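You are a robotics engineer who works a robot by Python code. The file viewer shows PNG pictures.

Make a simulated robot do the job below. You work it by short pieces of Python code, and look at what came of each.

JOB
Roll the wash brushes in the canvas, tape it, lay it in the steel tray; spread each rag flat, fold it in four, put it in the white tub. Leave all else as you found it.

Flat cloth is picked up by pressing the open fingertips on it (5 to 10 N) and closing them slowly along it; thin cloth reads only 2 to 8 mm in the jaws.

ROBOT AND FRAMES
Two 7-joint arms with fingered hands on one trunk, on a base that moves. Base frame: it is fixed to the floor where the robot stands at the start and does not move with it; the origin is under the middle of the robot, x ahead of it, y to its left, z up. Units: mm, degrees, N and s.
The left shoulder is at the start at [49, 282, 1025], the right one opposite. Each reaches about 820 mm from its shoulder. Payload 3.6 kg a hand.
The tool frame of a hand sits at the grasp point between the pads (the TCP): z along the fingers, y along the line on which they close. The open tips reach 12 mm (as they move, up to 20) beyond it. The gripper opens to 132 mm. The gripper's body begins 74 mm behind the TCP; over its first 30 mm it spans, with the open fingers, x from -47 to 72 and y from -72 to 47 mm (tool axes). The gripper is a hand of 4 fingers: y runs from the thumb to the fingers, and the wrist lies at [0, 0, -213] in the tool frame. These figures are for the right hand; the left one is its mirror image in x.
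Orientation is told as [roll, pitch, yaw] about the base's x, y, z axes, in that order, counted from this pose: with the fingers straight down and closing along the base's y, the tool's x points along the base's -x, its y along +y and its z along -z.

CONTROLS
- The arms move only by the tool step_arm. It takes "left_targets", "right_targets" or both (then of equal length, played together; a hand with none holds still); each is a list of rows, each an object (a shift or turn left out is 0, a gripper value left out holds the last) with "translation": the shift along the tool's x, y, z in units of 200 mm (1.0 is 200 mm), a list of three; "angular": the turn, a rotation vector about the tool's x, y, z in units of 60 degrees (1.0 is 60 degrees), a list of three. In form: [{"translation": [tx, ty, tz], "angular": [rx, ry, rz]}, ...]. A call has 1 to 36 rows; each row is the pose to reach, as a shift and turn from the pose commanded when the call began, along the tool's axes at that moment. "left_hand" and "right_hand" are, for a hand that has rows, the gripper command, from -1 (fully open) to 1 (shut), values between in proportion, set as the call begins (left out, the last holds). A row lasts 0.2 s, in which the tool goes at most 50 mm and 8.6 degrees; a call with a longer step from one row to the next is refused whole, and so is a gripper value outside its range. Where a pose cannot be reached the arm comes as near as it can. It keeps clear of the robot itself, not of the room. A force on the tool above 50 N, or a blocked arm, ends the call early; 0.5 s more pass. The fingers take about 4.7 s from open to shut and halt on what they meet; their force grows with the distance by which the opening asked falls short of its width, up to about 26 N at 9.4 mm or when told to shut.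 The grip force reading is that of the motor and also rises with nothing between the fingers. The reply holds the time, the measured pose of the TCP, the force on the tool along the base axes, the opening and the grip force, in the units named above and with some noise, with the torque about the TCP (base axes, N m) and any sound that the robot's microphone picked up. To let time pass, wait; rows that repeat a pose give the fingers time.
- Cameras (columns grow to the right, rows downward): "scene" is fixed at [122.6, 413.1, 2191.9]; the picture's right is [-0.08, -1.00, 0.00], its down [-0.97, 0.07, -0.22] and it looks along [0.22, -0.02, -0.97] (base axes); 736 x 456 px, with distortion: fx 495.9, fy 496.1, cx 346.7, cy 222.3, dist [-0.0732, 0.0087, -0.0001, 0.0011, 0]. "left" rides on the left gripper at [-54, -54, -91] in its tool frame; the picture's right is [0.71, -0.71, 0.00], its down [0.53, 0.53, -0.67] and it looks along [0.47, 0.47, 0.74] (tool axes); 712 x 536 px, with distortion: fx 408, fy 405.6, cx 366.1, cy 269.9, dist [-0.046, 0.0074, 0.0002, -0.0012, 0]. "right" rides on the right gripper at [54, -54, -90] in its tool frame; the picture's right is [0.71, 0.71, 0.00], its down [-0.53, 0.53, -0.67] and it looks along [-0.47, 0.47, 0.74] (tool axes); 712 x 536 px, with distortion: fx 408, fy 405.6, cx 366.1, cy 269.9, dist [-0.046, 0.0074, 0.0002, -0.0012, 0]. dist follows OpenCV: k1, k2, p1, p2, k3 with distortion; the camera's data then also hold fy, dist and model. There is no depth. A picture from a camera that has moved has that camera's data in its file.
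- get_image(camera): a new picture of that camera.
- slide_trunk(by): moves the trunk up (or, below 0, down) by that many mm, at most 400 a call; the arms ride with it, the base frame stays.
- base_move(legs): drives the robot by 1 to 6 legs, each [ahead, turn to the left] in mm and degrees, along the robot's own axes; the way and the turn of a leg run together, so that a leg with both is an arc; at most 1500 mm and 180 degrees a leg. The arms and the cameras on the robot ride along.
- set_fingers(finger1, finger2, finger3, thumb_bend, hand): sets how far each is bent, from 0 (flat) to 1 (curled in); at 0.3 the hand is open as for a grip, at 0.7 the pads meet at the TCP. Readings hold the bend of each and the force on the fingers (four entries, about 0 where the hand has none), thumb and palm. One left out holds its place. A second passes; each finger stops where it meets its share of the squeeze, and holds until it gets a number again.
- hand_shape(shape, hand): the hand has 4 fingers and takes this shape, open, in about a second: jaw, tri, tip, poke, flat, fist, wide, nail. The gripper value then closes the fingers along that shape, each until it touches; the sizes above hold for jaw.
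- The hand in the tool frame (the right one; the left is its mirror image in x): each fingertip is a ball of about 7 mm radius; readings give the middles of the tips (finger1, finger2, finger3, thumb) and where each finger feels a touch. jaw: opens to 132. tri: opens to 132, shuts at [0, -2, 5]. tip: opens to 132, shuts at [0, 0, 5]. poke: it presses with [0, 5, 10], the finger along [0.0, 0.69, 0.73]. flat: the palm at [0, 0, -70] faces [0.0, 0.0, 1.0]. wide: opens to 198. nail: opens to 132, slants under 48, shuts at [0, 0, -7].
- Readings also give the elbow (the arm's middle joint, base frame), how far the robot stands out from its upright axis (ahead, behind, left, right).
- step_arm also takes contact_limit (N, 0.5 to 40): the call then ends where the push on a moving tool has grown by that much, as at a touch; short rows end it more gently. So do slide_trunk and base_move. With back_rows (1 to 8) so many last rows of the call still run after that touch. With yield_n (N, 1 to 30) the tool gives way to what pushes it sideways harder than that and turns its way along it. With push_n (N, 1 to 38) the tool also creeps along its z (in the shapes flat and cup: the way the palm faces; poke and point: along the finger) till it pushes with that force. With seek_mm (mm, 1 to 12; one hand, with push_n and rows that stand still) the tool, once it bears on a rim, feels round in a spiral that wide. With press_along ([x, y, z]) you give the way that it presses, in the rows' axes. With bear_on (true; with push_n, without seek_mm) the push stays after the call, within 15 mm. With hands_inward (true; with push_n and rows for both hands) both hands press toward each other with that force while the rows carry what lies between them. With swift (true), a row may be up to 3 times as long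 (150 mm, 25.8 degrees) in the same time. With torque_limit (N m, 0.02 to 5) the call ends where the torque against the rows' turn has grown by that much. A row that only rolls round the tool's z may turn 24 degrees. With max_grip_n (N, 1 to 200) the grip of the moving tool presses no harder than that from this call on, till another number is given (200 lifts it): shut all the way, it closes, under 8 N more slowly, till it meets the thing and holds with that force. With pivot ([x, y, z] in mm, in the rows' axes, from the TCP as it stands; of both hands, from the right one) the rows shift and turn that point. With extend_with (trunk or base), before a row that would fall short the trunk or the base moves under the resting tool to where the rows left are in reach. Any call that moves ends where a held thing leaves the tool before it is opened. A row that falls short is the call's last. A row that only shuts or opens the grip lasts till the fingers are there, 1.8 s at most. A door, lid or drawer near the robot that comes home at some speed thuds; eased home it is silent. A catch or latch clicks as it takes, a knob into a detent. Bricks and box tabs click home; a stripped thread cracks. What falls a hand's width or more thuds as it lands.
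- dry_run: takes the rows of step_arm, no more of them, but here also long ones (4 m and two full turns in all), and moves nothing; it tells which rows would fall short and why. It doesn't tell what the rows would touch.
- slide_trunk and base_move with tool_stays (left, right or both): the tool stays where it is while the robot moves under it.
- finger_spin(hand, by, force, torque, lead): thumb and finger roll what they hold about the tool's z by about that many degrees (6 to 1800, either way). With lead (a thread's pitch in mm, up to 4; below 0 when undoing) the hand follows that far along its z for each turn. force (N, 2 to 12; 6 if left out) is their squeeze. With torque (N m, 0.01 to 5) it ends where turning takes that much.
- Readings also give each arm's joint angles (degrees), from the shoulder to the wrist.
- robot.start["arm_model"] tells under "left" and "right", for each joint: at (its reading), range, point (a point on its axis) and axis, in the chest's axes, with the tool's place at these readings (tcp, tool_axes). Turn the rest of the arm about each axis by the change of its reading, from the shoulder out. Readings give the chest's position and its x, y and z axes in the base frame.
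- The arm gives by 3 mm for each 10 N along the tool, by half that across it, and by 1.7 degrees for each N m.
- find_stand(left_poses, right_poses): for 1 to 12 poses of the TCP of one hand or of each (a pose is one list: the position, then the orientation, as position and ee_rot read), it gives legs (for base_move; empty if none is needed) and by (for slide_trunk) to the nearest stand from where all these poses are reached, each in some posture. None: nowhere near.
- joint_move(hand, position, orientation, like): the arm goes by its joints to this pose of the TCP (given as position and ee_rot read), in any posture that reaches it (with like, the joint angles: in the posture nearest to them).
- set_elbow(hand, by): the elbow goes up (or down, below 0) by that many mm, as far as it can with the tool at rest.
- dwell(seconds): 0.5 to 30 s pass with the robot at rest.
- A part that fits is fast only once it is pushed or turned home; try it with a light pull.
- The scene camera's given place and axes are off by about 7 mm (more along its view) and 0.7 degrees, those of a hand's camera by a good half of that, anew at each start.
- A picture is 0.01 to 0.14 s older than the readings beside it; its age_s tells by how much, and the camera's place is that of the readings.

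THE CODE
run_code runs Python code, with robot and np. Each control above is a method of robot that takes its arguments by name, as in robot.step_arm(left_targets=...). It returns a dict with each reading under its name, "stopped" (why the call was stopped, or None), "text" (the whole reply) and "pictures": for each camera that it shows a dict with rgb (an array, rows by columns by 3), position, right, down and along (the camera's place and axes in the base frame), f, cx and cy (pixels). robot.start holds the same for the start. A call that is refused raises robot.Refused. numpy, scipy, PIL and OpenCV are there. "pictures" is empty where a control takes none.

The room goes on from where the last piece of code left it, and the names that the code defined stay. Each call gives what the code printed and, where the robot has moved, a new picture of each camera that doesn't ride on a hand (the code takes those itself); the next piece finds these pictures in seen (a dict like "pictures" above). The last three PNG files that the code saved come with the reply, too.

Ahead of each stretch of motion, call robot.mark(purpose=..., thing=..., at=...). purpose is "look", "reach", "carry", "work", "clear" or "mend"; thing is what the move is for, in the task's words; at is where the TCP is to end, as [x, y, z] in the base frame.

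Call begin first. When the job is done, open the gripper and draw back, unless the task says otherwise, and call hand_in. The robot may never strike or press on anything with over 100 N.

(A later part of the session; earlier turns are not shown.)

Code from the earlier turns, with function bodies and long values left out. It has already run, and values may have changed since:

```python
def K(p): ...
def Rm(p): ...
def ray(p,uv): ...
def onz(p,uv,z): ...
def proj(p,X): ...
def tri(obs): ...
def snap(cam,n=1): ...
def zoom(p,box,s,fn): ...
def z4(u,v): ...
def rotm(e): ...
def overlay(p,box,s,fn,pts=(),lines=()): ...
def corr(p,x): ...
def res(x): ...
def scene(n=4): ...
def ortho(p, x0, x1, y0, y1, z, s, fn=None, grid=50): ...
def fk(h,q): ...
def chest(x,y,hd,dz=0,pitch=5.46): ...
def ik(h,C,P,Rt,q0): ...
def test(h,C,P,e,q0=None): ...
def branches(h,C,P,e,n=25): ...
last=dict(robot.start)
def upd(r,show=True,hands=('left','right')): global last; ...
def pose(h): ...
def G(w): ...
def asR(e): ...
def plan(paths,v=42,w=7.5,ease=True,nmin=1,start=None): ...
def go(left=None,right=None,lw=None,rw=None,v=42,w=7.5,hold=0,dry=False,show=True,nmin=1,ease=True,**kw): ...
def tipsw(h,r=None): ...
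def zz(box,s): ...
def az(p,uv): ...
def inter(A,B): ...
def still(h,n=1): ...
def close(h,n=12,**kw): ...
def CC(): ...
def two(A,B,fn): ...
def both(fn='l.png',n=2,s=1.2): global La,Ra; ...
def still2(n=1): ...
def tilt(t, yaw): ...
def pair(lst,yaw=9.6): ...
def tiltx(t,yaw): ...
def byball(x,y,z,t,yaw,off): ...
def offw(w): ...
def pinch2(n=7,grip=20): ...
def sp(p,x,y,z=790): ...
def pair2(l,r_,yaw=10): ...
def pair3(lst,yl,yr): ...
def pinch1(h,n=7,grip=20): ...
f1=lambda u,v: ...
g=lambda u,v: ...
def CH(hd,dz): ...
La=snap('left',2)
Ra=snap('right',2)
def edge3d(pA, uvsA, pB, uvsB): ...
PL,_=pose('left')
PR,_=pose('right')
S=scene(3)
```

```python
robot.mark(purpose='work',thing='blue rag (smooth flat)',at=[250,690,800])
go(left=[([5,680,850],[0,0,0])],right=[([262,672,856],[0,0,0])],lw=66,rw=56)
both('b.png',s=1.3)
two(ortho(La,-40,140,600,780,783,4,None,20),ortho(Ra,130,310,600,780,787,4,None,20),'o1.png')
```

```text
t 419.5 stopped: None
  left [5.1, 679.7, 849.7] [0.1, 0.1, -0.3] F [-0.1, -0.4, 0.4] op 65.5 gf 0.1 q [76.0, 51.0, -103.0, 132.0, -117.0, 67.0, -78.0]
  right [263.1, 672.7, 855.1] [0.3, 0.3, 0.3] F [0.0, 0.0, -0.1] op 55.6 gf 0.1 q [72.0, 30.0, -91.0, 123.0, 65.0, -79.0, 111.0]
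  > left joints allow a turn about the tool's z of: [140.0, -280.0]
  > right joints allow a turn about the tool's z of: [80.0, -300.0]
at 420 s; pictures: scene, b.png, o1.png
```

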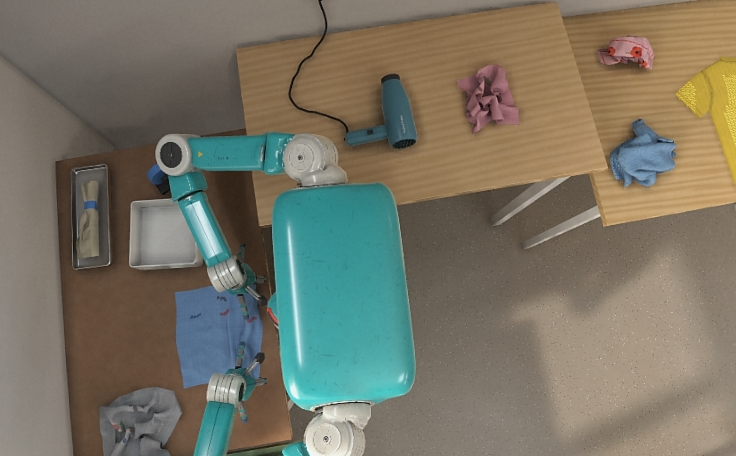

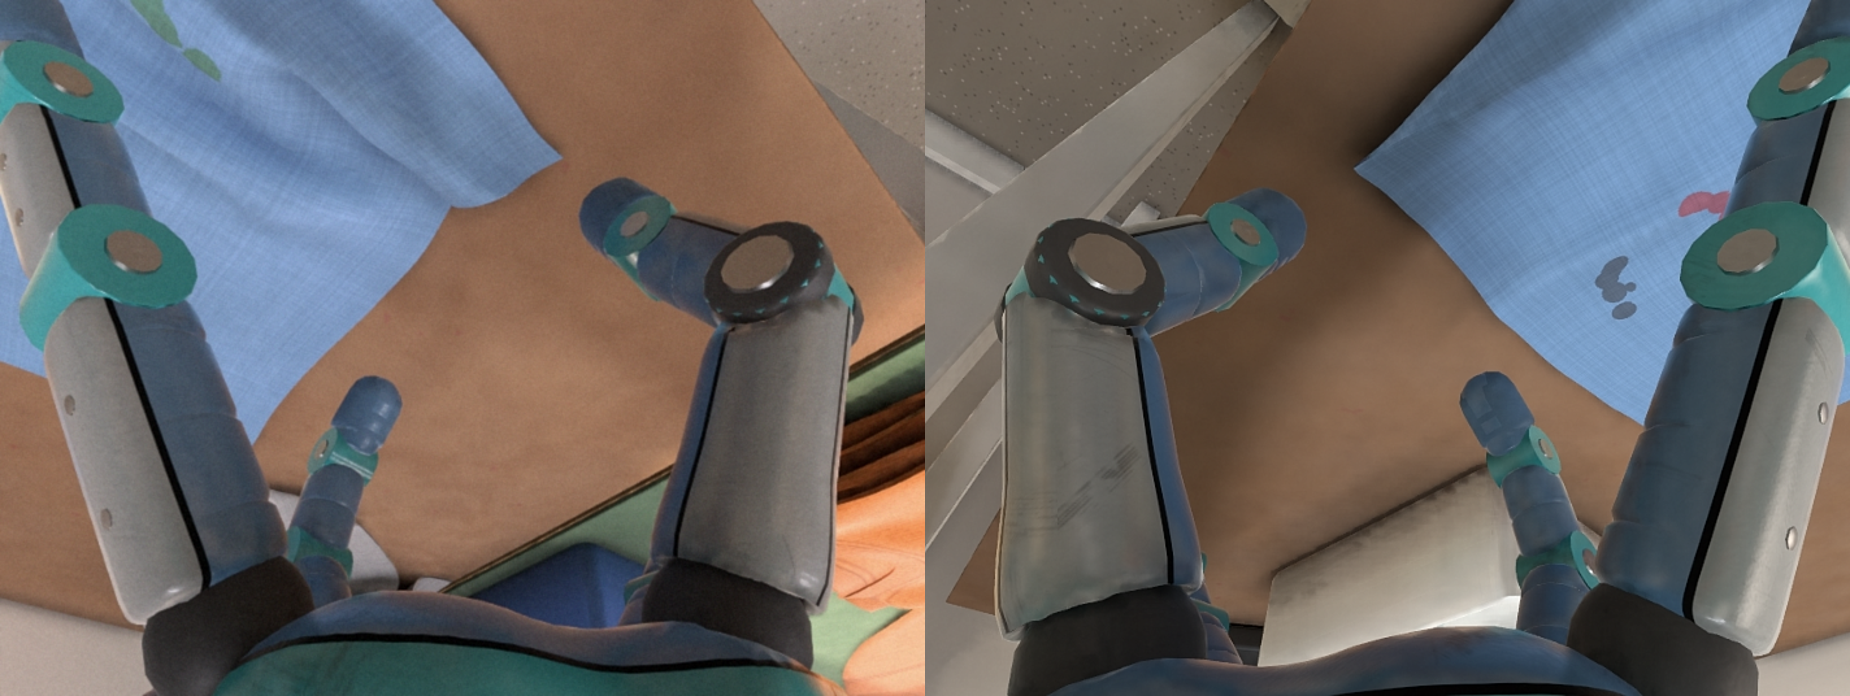

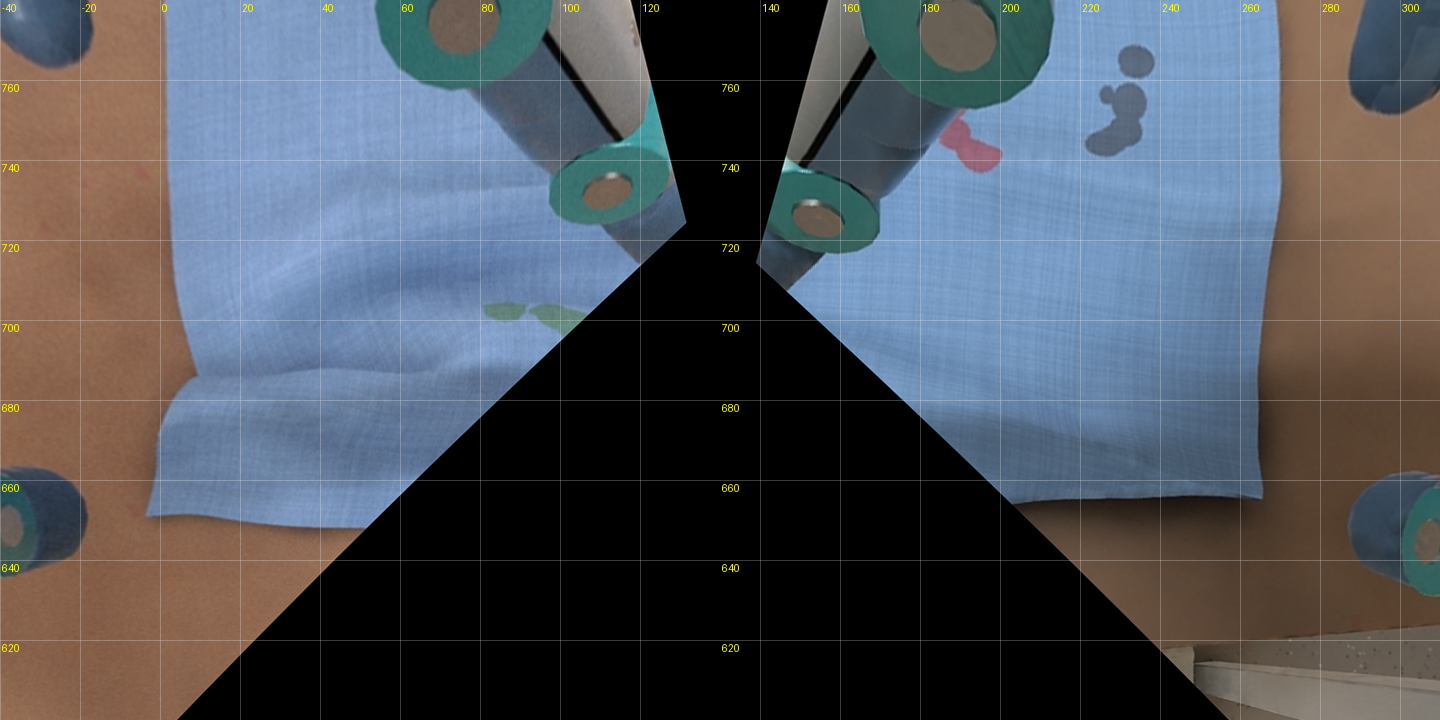

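```python
go(left=[([13,697,815],None),([13,697,795],None)],right=[([253,700,819],None),([253,700,799],None)],v=25)
print(tipsw('left'),tipsw('right'))
upd(robot.step_arm(**still2(4),push_n=3))
both('b.png')
```

```text
t 420.8 stopped: None
  left [12.6, 696.9, 795.0] [0.0, 0.1, -0.2] F [0.2, -0.4, 0.4] op 65.5 gf 0.1 q [71.0, 45.0, -105.0, 122.0, -121.0, 63.0, -82.0]
  right [252.4, 699.2, 799.2] [0.2, 0.3, 0.3] F [-0.3, 0.1, 0.3] op 56.0 gf 0.1 q [68.0, 27.0, -95.0, 111.0, 62.0, -73.0, 104.0]
  > left joints allow a turn about the tool's z of: [130.0, -310.0]
  > right joints allow a turn about the tool's z of: [110.0, -300.0]
[array([107.6, 697.1, 802.6]), array([ 13.1, 736.5, 790.2]), array([-83. , 696.9, 803.5]), array([ 11.8, 657.4, 789.6])] [array([159.6, 698.5, 806.6]), array([252.2, 733.8, 794.5]), array([348.9, 699.9, 808.6]), array([252.1, 664.3, 793.8])]
t 421.7 stopped: None
  left [12.4, 696.8, 793.7] [0.0, 0.0, -0.2] F [0.1, -0.6, 3.2] op 65.8 gf 0.0 q [70.0, 45.0, -105.0, 122.0, -121.0, 63.0, -82.0]
  right [252.1, 699.6, 797.4] [0.2, 0.3, 0.3] F [0.2, 0.4, 2.7] op 56.0 gf 0.0 q [68.0, 27.0, -95.0, 111.0, 62.0, -73.0, 104.0]
  > left joints allow a turn about the tool's z of: [130.0, -310.0]
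  > right joints allow a turn about the tool's z of: [110.0, -300.0]
at 422 s; pictures: scene, b.png
```

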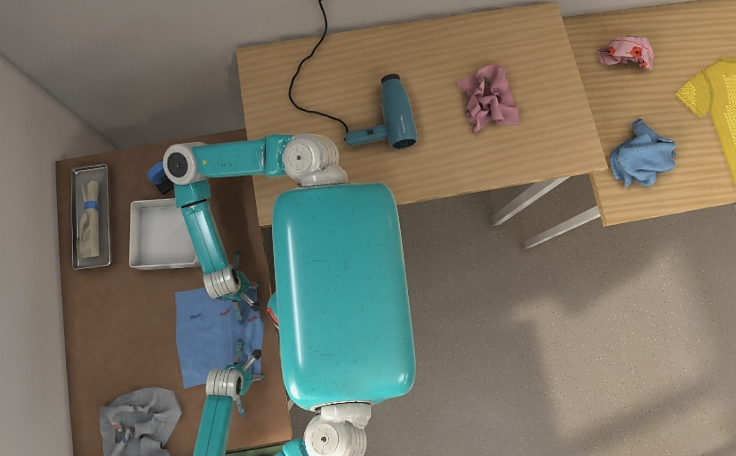

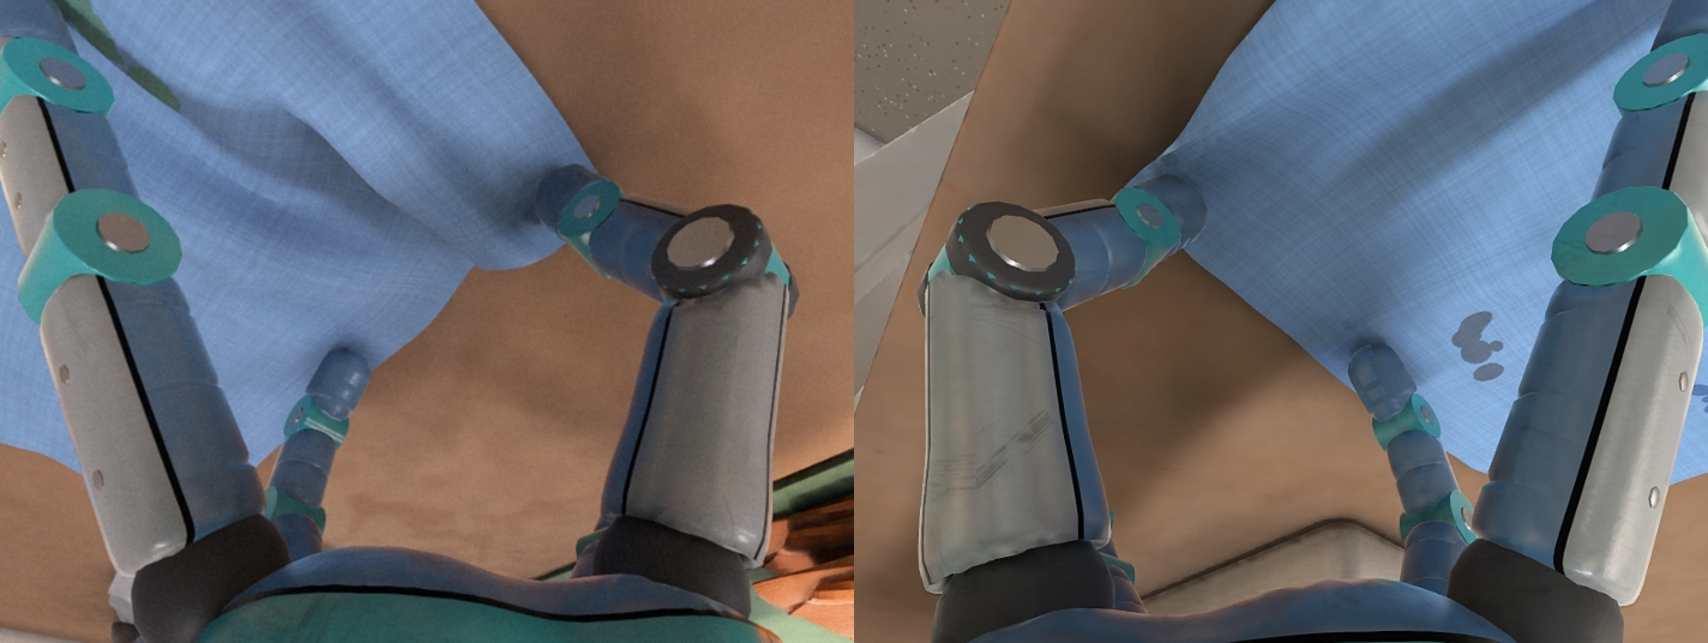

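```python
PL,_=pose('left');PR,_=pose('right')
go(left=[(PL+[-2,-17,0],None)],right=[(PR+[0,-7,0],None)],lw=98,rw=68,nmin=6,ease=False,push_n=3)
both('b.png'); S=scene(3); ortho(S,-100,360,580,940,783,3,'o1.png',50)
```

```text
t 423.4 stopped: None
  left [10.6, 679.3, 793.0] [-0.2, 0.0, -0.3] F [0.1, -0.6, 2.6] op 59.8 gf 3.3 q [69.0, 46.0, -105.0, 124.0, -124.0, 64.0, -79.0]
  right [251.9, 692.0, 796.3] [0.3, 0.4, 0.4] F [-0.1, -0.6, 4.0] op 61.9 gf 0.0 q [68.0, 26.0, -95.0, 112.0, 61.0, -74.0, 105.0]
  > left joints allow a turn about the tool's z of: [140.0, -310.0]
  > right joints allow a turn about the tool's z of: [110.0, -280.0]
at 424 s; pictures: scene, b.png, o1.png
```

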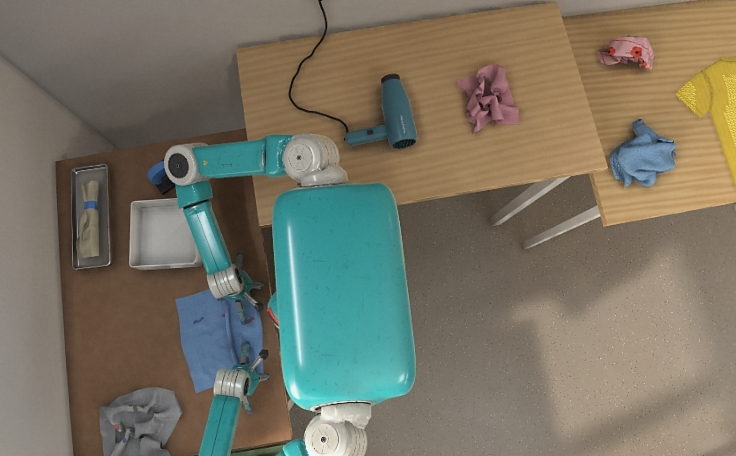

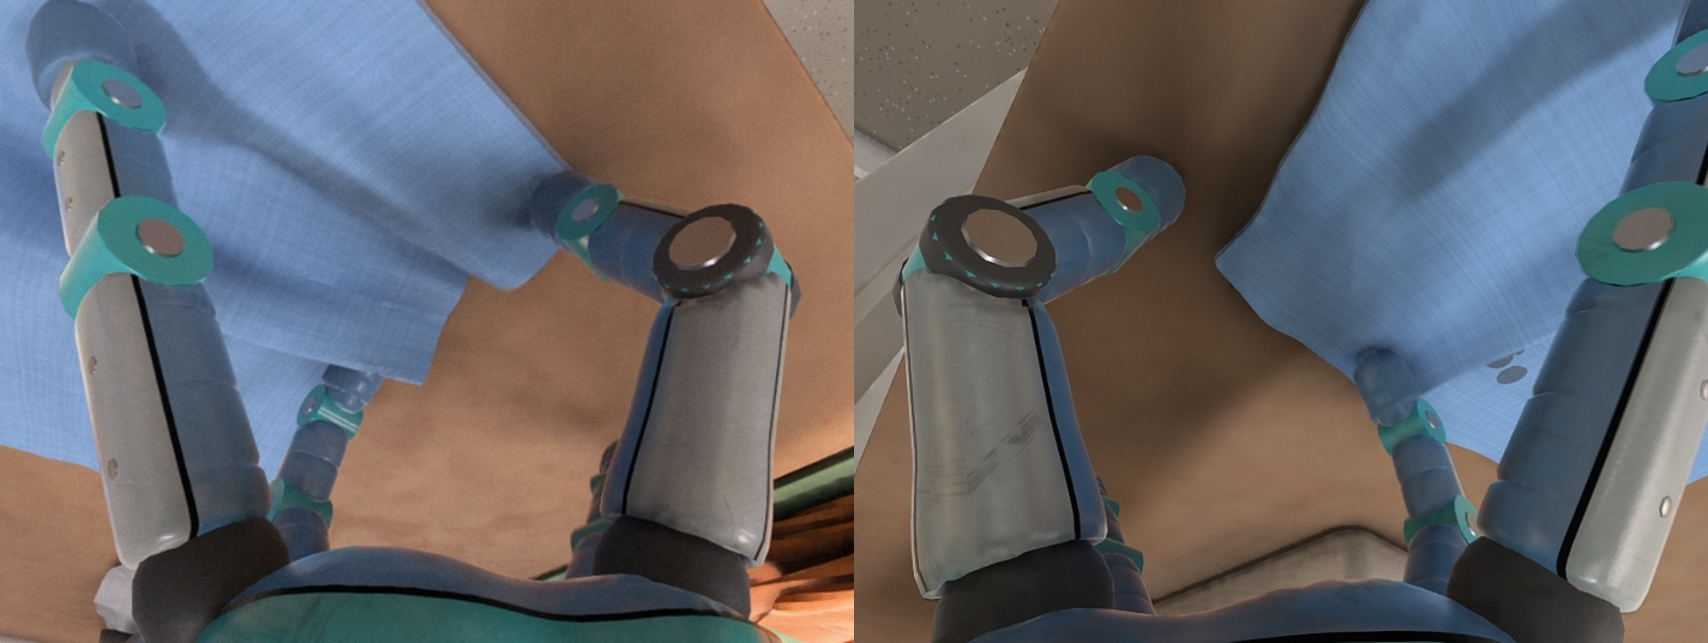

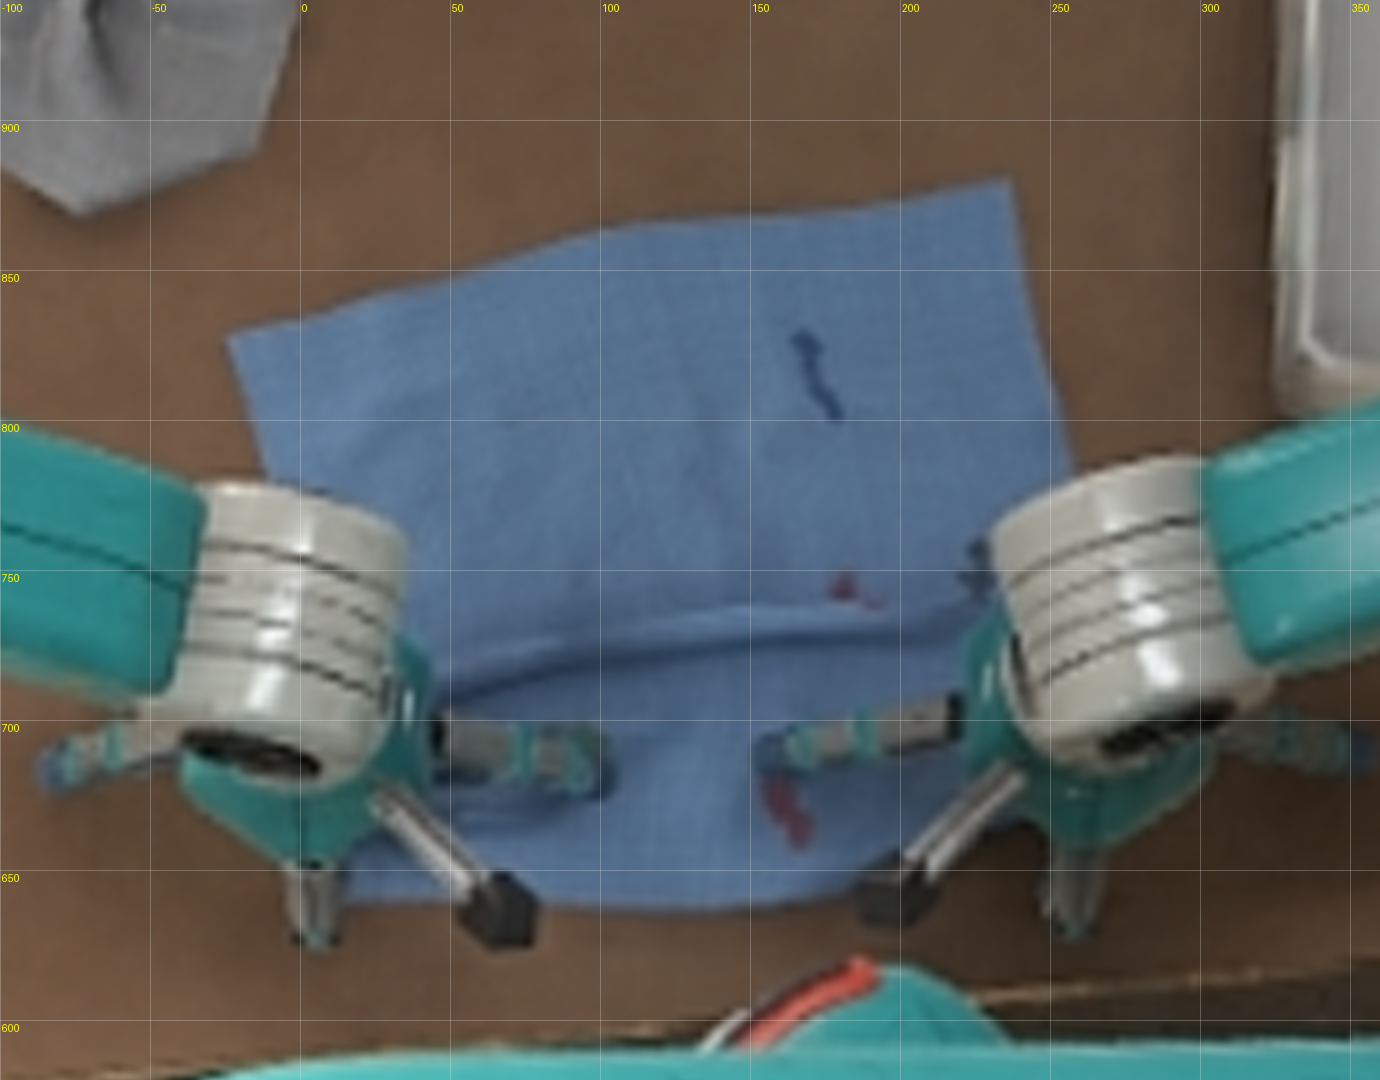

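```python
print(last['text'])
r=robot.get_image(camera='left'); print(r['text'])
```

```text
time: 423.4
left_position: [10.6, 679.3, 793.0]
left_ee_rot: [-0.2, 0.0, -0.3]
left_wrist_force: [0.1, -0.6, 2.6]
left_wrist_torque: [-0.07, 0.02, 0.0]
left_opening: 59.8
left_gripper_force: 3.3
left_shape: tip
left_bend: [0.15, 0.56, 0.13, 0.5]
left_finger forces: [0.1, 0.0, 0.0, 0.0, 0.1, 0.1]
left_fingertips: [[-86.5, -0.4, -1.5], [-0.4, 31.1, 2.4], [89.3, -0.8, -2.9], [0.7, -38.2, 4.3]]
left_joint angles: [69.4, 45.6, -105.2, 124.3, -123.7, 64.0, -79.0]
left_elbow: [-241.2, 705.0, 1148.1]
right_position: [251.9, 692.0, 796.3]
right_ee_rot: [0.3, 0.4, 0.4]
right_wrist_force: [-0.1, -0.6, 4.0]
right_wrist_torque: [0.07, -0.02, 0.0]
right_opening: 61.9
right_gripper_force: 0.0
right_shape: tip
right_bend: [0.08, 0.53, 0.06, 0.5]
right_finger forces: [0.1, 0.1, 0.0, 0.0, 0.0, 0.0]
right_fingertips: [[94.6, 0.2, -7.1], [0.0, 34.6, 4.8], [-95.8, 0.2, -8.8], [-0.3, -40.6, 4.7]]
right_joint angles: [67.5, 26.4, -95.2, 112.0, 60.7, -73.6, 105.3]
right_elbow: [522.9, 739.1, 1103.9]
left joints allow a turn about the tool's z of: [140.0, -310.0]
right joints allow a turn about the tool's z of: [110.0, -280.0]
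trunk travel left (down, up): [-483.0, 193.0]
robot x, y, heading: [193.3, 408.0, 90.9]
stands out: [400.0, 260.0, 500.0, 400.0]
chest position: [193.1, 408.6, 1205.5]
chest axes: [[-0.017, 0.9998, -0.0135], [-0.9999, -0.017, 0.0], [-0.0002, 0.0135, 0.9999]]
taken
at 424 s; pictures: none, as the robot has not moved
```

```python
r=upd(robot.dwell(seconds=0.5)); print(r['left_bend'],r['left_fingertips'],r['right_bend'],r['right_fingertips'],r['left_finger forces'],r['right_finger forces'])
both('b.png')
```

```text
t 424.4 stopped: None
  left [10.9, 679.2, 793.4] [-0.1, 0.0, -0.2] F [-0.3, -0.8, 4.1] op 51.1 gf 0.5 q [69.0, 46.0, -105.0, 124.0, -124.0, 64.0, -79.0]
  right [252.0, 692.4, 796.8] [0.6, 0.4, 0.4] F [0.2, -0.3, 4.9] op 70.7 gf 0.1 q [68.0, 26.0, -95.0, 112.0, 60.0, -74.0, 106.0]
[0.1, 0.56, 0.1, 0.54] [[-93.4, -0.3, -6.1], [-0.6, 30.3, 5.1], [92.1, 0.0, -4.9], [-1.0, -32.0, 5.2]] [0.06, 0.48, 0.05, 0.49] [[94.8, -0.7, -8.1], [0.8, 44.0, 4.9], [-96.3, 0.4, -9.7], [0.1, -41.6, 5.2]] [0.1, 0.0, 0.0, 0.1, 0.0, 0.1] [0.1, 0.1, 0.0, 0.1, 0.1, 0.0]
at 424 s; pictures: scene, b.png
```

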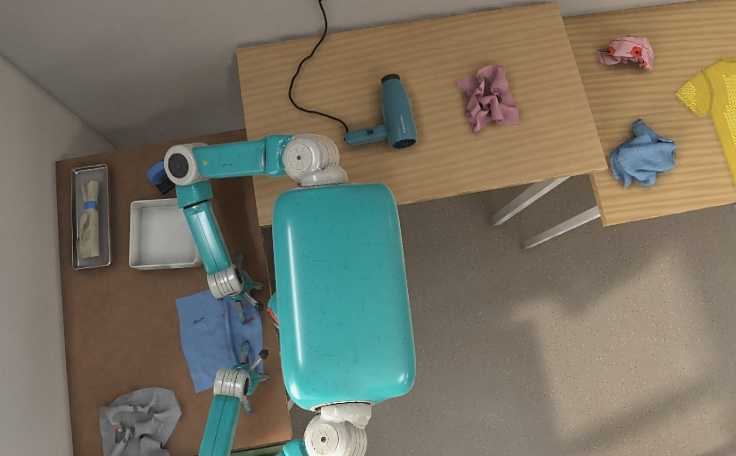

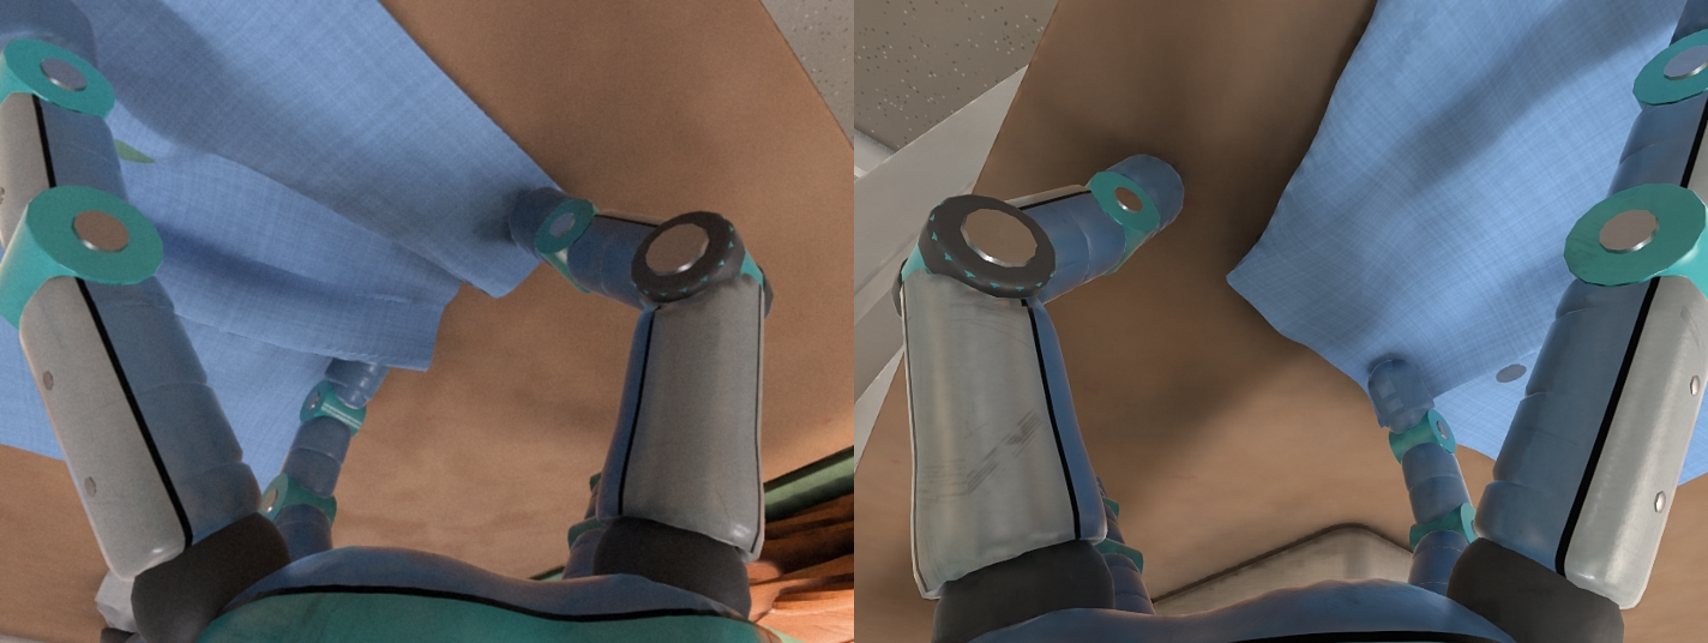

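```python
robot.mark(purpose='mend',thing='blue rag (re-spread by far corners)',at=[225,860,850])
PL,_=pose('left');PR,_=pose('right')
go(left=[(PL+[0,0,40],None)],right=[(PR+[0,0,40],None)],v=25)
go(left=[([-12,800,850],[0,0,15])],right=[([235,850,880],[0,0,10])],lw=26,rw=26)
both('b.png',s=1.3); S=scene(3); ortho(S,-100,360,580,940,783,3,'o1.png',50)
two(ortho(La,-60,120,720,900,783,4,None,20),ortho(Ra,130,310,760,940,787,4,None,20),'o2.png')
```

```text
t 425.6 stopped: None
  left [10.1, 679.3, 832.5] [0.1, 0.1, -0.2] F [0.0, -0.6, -0.4] op 91.3 gf 0.1 q [73.0, 48.0, -103.0, 130.0, -119.0, 67.0, -78.0]
  right [252.0, 692.8, 835.0] [0.3, 0.4, 0.3] F [-0.2, 0.1, 0.3] op 67.9 gf 0.0 q [71.0, 28.0, -92.0, 117.0, 65.0, -77.0, 106.0]
  > left joints allow a turn about the tool's z of: [140.0, -290.0]
  > right joints allow a turn about the tool's z of: [90.0, -300.0]
t 427.1 stopped: None
  left [-12.0, 801.3, 849.7] [-0.3, -0.1, 15.2] F [-0.1, -0.1, 0.1] op 28.7 gf 0.0 q [77.0, 51.0, -96.0, 109.0, -102.0, 64.0, -90.0]
  right [235.5, 850.4, 879.8] [-0.2, -0.2, 10.0] F [-0.1, 0.2, 0.0] op 25.5 gf 0.0 q [79.0, 26.0, -84.0, 86.0, 82.0, -76.0, 67.0]
  > left joints allow a turn about the tool's z of: [80.0, -270.0]
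  > right joints allow a turn about the tool's z of: [130.0, -240.0]
at 427 s; pictures: scene, b.png, o1.png, o2.png
```

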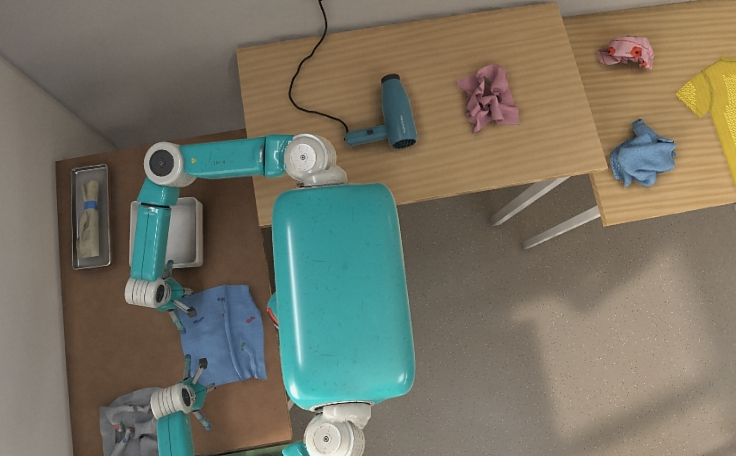

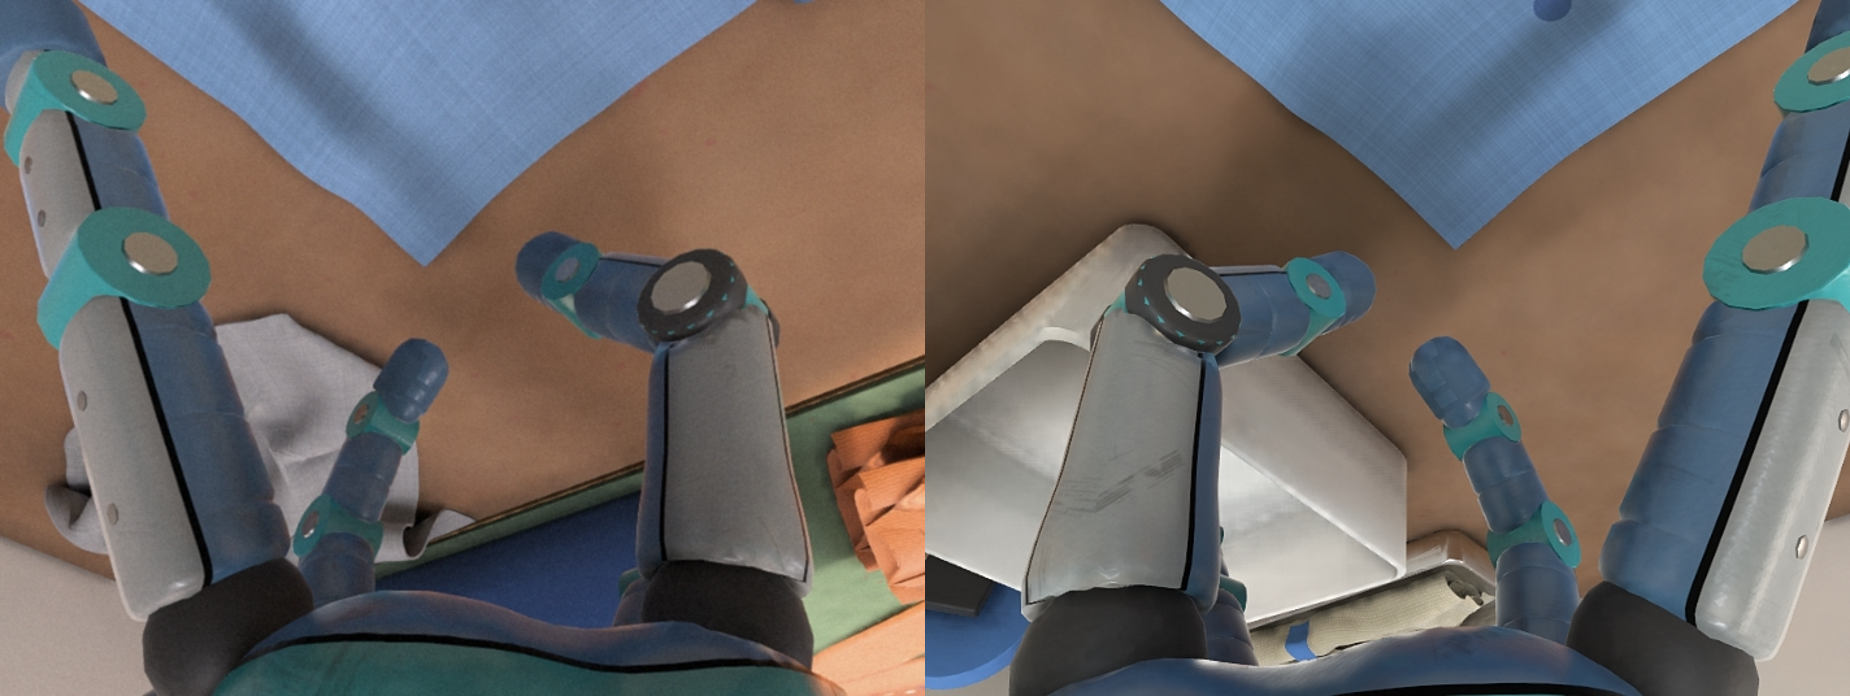

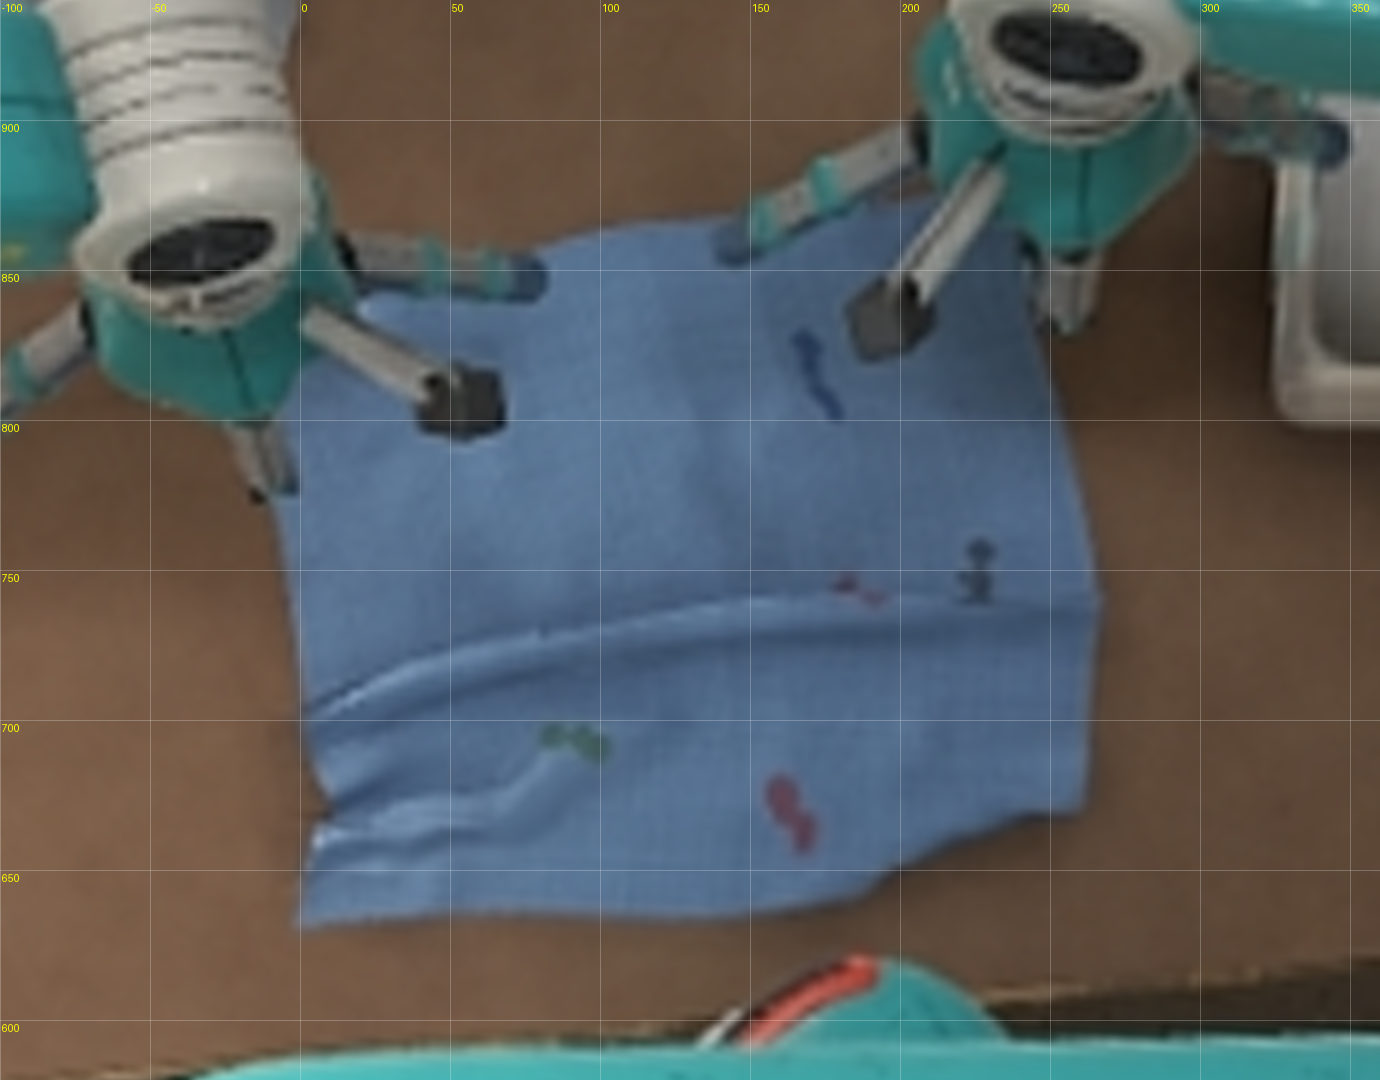

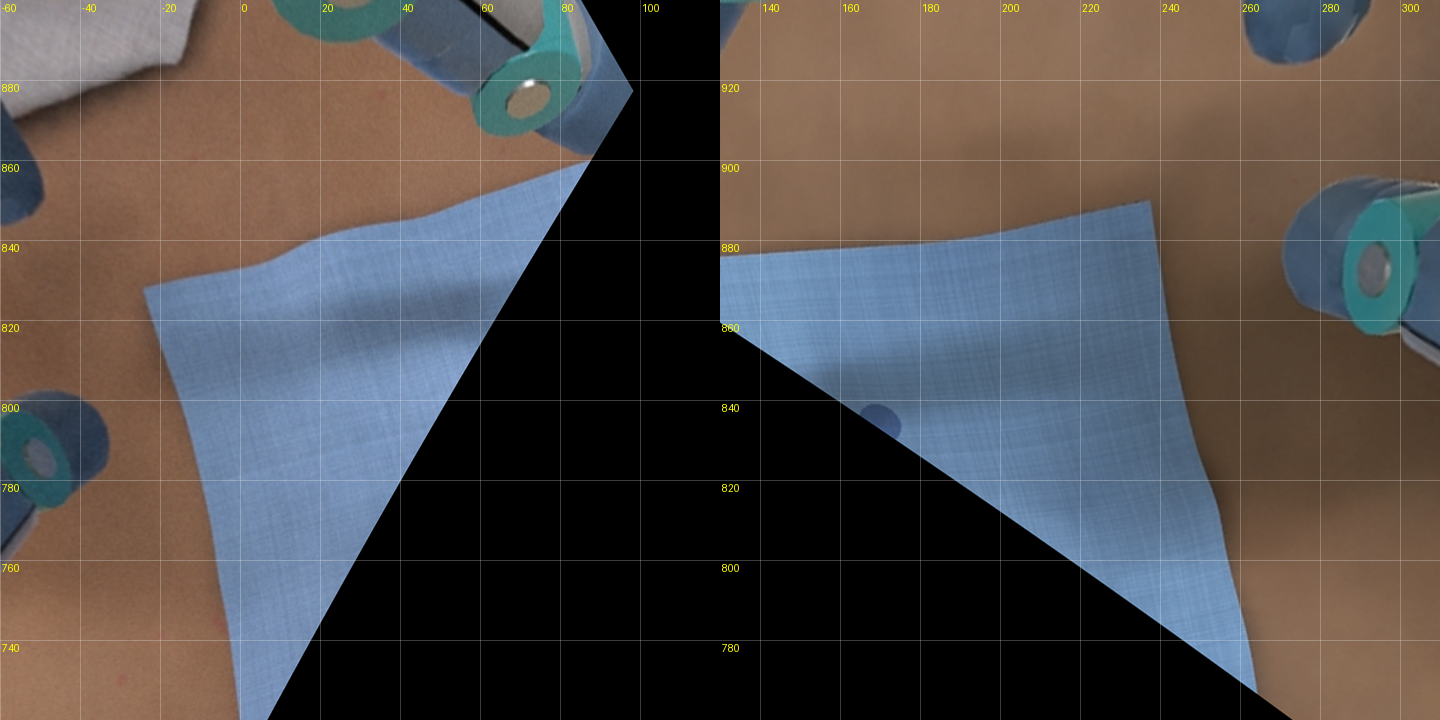

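```python
robot.mark(purpose='mend',thing='blue rag (re-spread by far corners)',at=[221,864,798])
go(left=[([-5,806,830],[0,0,16]),([-5,807,815],[0,0,16]),([-5,807,795],[0,0,16])],right=[([221,864,870],[0,0,-30]),([221,864,820],[0,0,-30]),([221,864,799],[0,0,-30])],v=28)
print(tipsw('left'),tipsw('right'))
both('b0.png')
pinch2()
both('b.png')
```

```text
t 429.3 stopped: None
  left [-4.8, 806.6, 794.7] [0.3, 0.2, 15.6] F [-0.3, -0.2, 0.4] op 25.9 gf 0.0 q [73.0, 45.0, -100.0, 101.0, -106.0, 59.0, -89.0]
  right [221.0, 864.4, 798.3] [0.0, -0.1, -30.0] F [-0.1, 0.2, 0.6] op 25.9 gf 0.0 q [71.0, 17.0, -86.0, 70.0, 76.0, -71.0, 101.0]
  > left joints allow a turn about the tool's z of: [80.0, -310.0]
  > right joints allow a turn about the tool's z of: [70.0, -270.0]
[array([ 83.7, 831.4, 799.7]), array([ -9.8, 825.3, 790.3]), array([-94. , 781. , 801.8]), array([  0.1, 787.8, 790.2])] [array([137.4, 912. , 808.1]), array([230.3, 880.6, 793.1]), array([302.9, 817.1, 805.5]), array([211.2, 847.3, 792.5])]
t 433.1 stopped: None
  left [-4.2, 806.5, 791.5] [0.4, 0.0, 15.6] F [0.6, -0.9, 7.6] op 3.5 gf 20.0 q [72.0, 44.0, -100.0, 100.0, -106.0, 59.0, -89.0]
  right [220.3, 864.2, 797.9] [0.2, 0.1, -30.0] F [-0.9, 0.3, 6.8] op 0.0 gf 19.7 q [71.0, 17.0, -86.0, 70.0, 76.0, -71.0, 100.0]
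  > left joints allow a turn about the tool's z of: [80.0, -310.0]
  > right joints allow a turn about the tool's z of: [70.0, -270.0]
at 433 s; pictures: scene, b0.png, b.png
```

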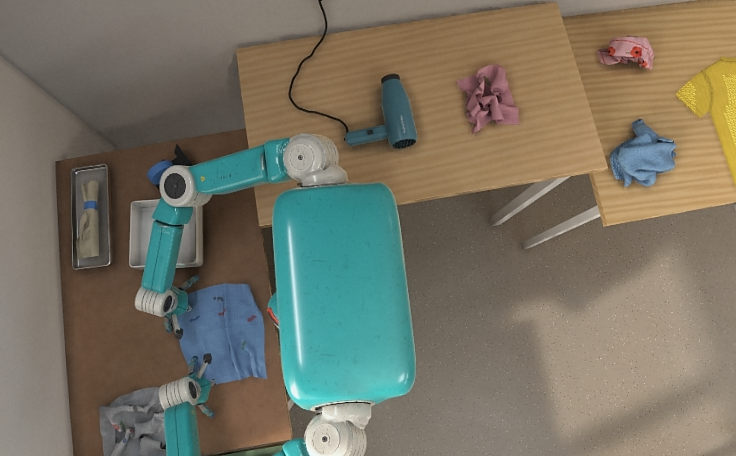

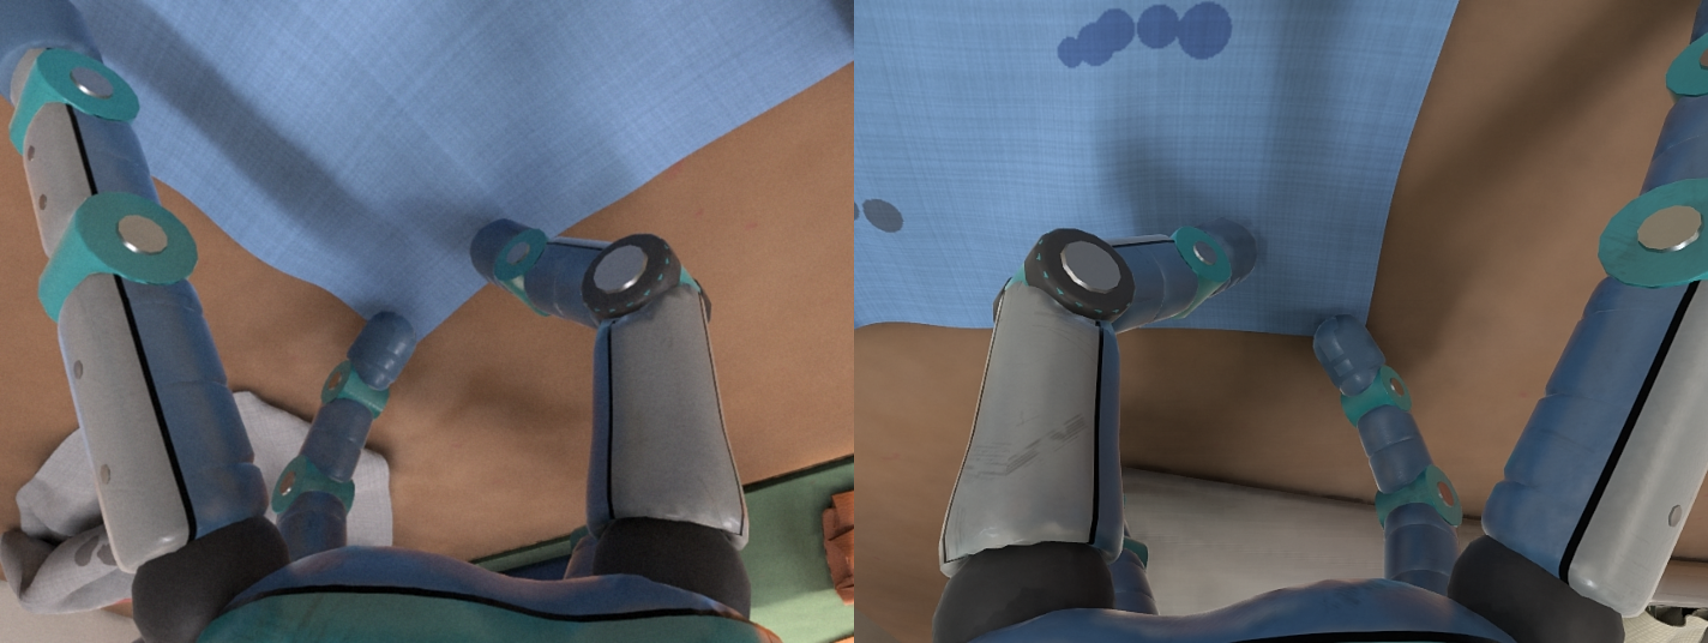

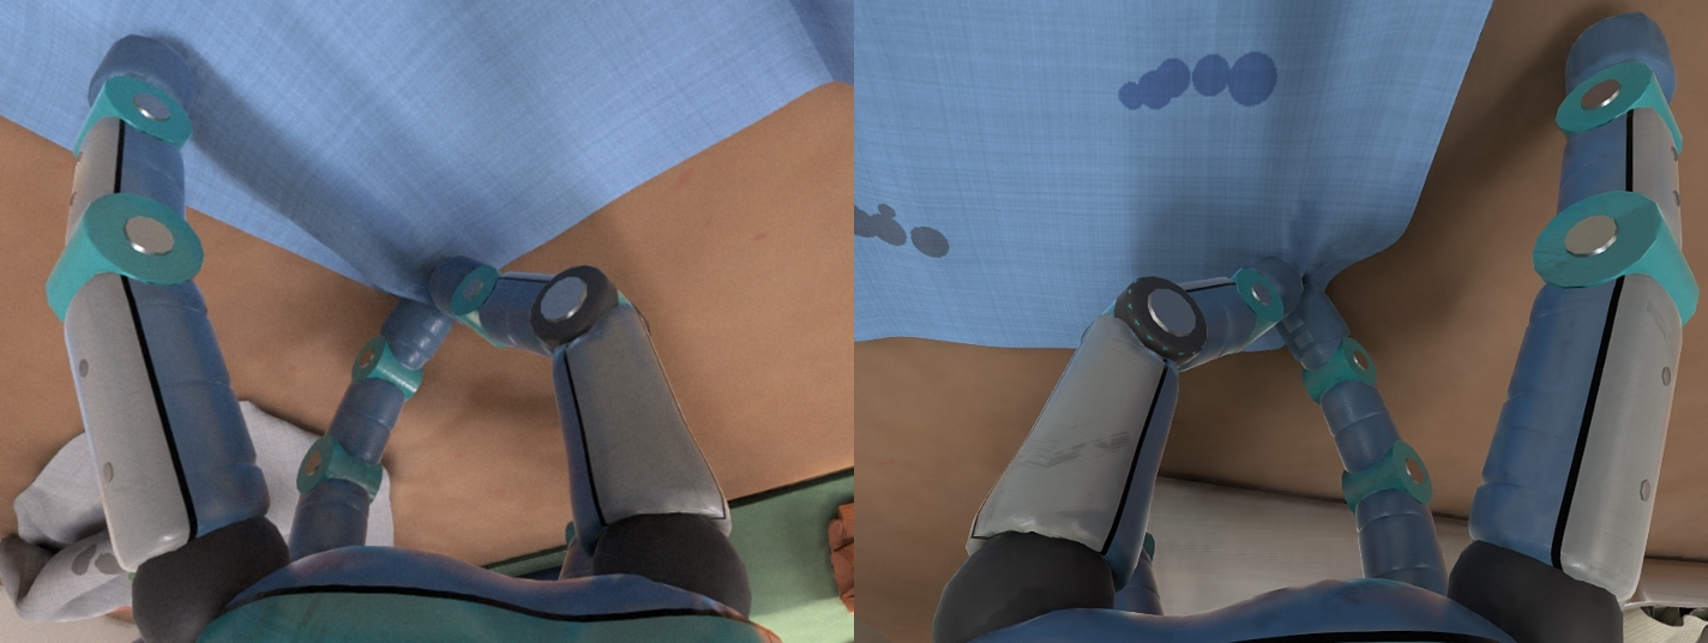

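```python
robot.mark(purpose='mend',thing='blue rag (re-spread by far corners)',at=[226,849,804])
go(left=[([-5,800,830],[0,0,14]),([-8,735,930],[0,0,7]),([-10,690,1005],[0,0,2])],right=[([222,852,836],[0,0,-32]),([226,762,935],[0,0,-38]),([226,697,1009],[0,0,-42])],v=30)
both('b.png'); S=scene(3); ortho(S,-100,360,580,940,783,3,'o1.png',50)
```

```text
t 435.8 stopped: None
  left [-10.4, 689.7, 1002.4] [0.0, 0.0, 2.4] F [0.1, -0.3, -0.4] op 3.5 gf 20.1 q [93.0, 66.0, -89.0, 141.0, -88.0, 73.0, -85.0]
  right [226.7, 696.2, 1005.5] [0.2, -0.1, -41.9] F [0.1, 0.3, -0.1] op 0.7 gf 3.1 q [86.0, 30.0, -72.0, 122.0, 89.0, -91.0, 152.0]
  > left joints allow a turn about the tool's z of: [80.0, -250.0]
  > right joints allow a turn about the tool's z of: [20.0, -320.0]
at 436 s; pictures: scene, b.png, o1.png
```

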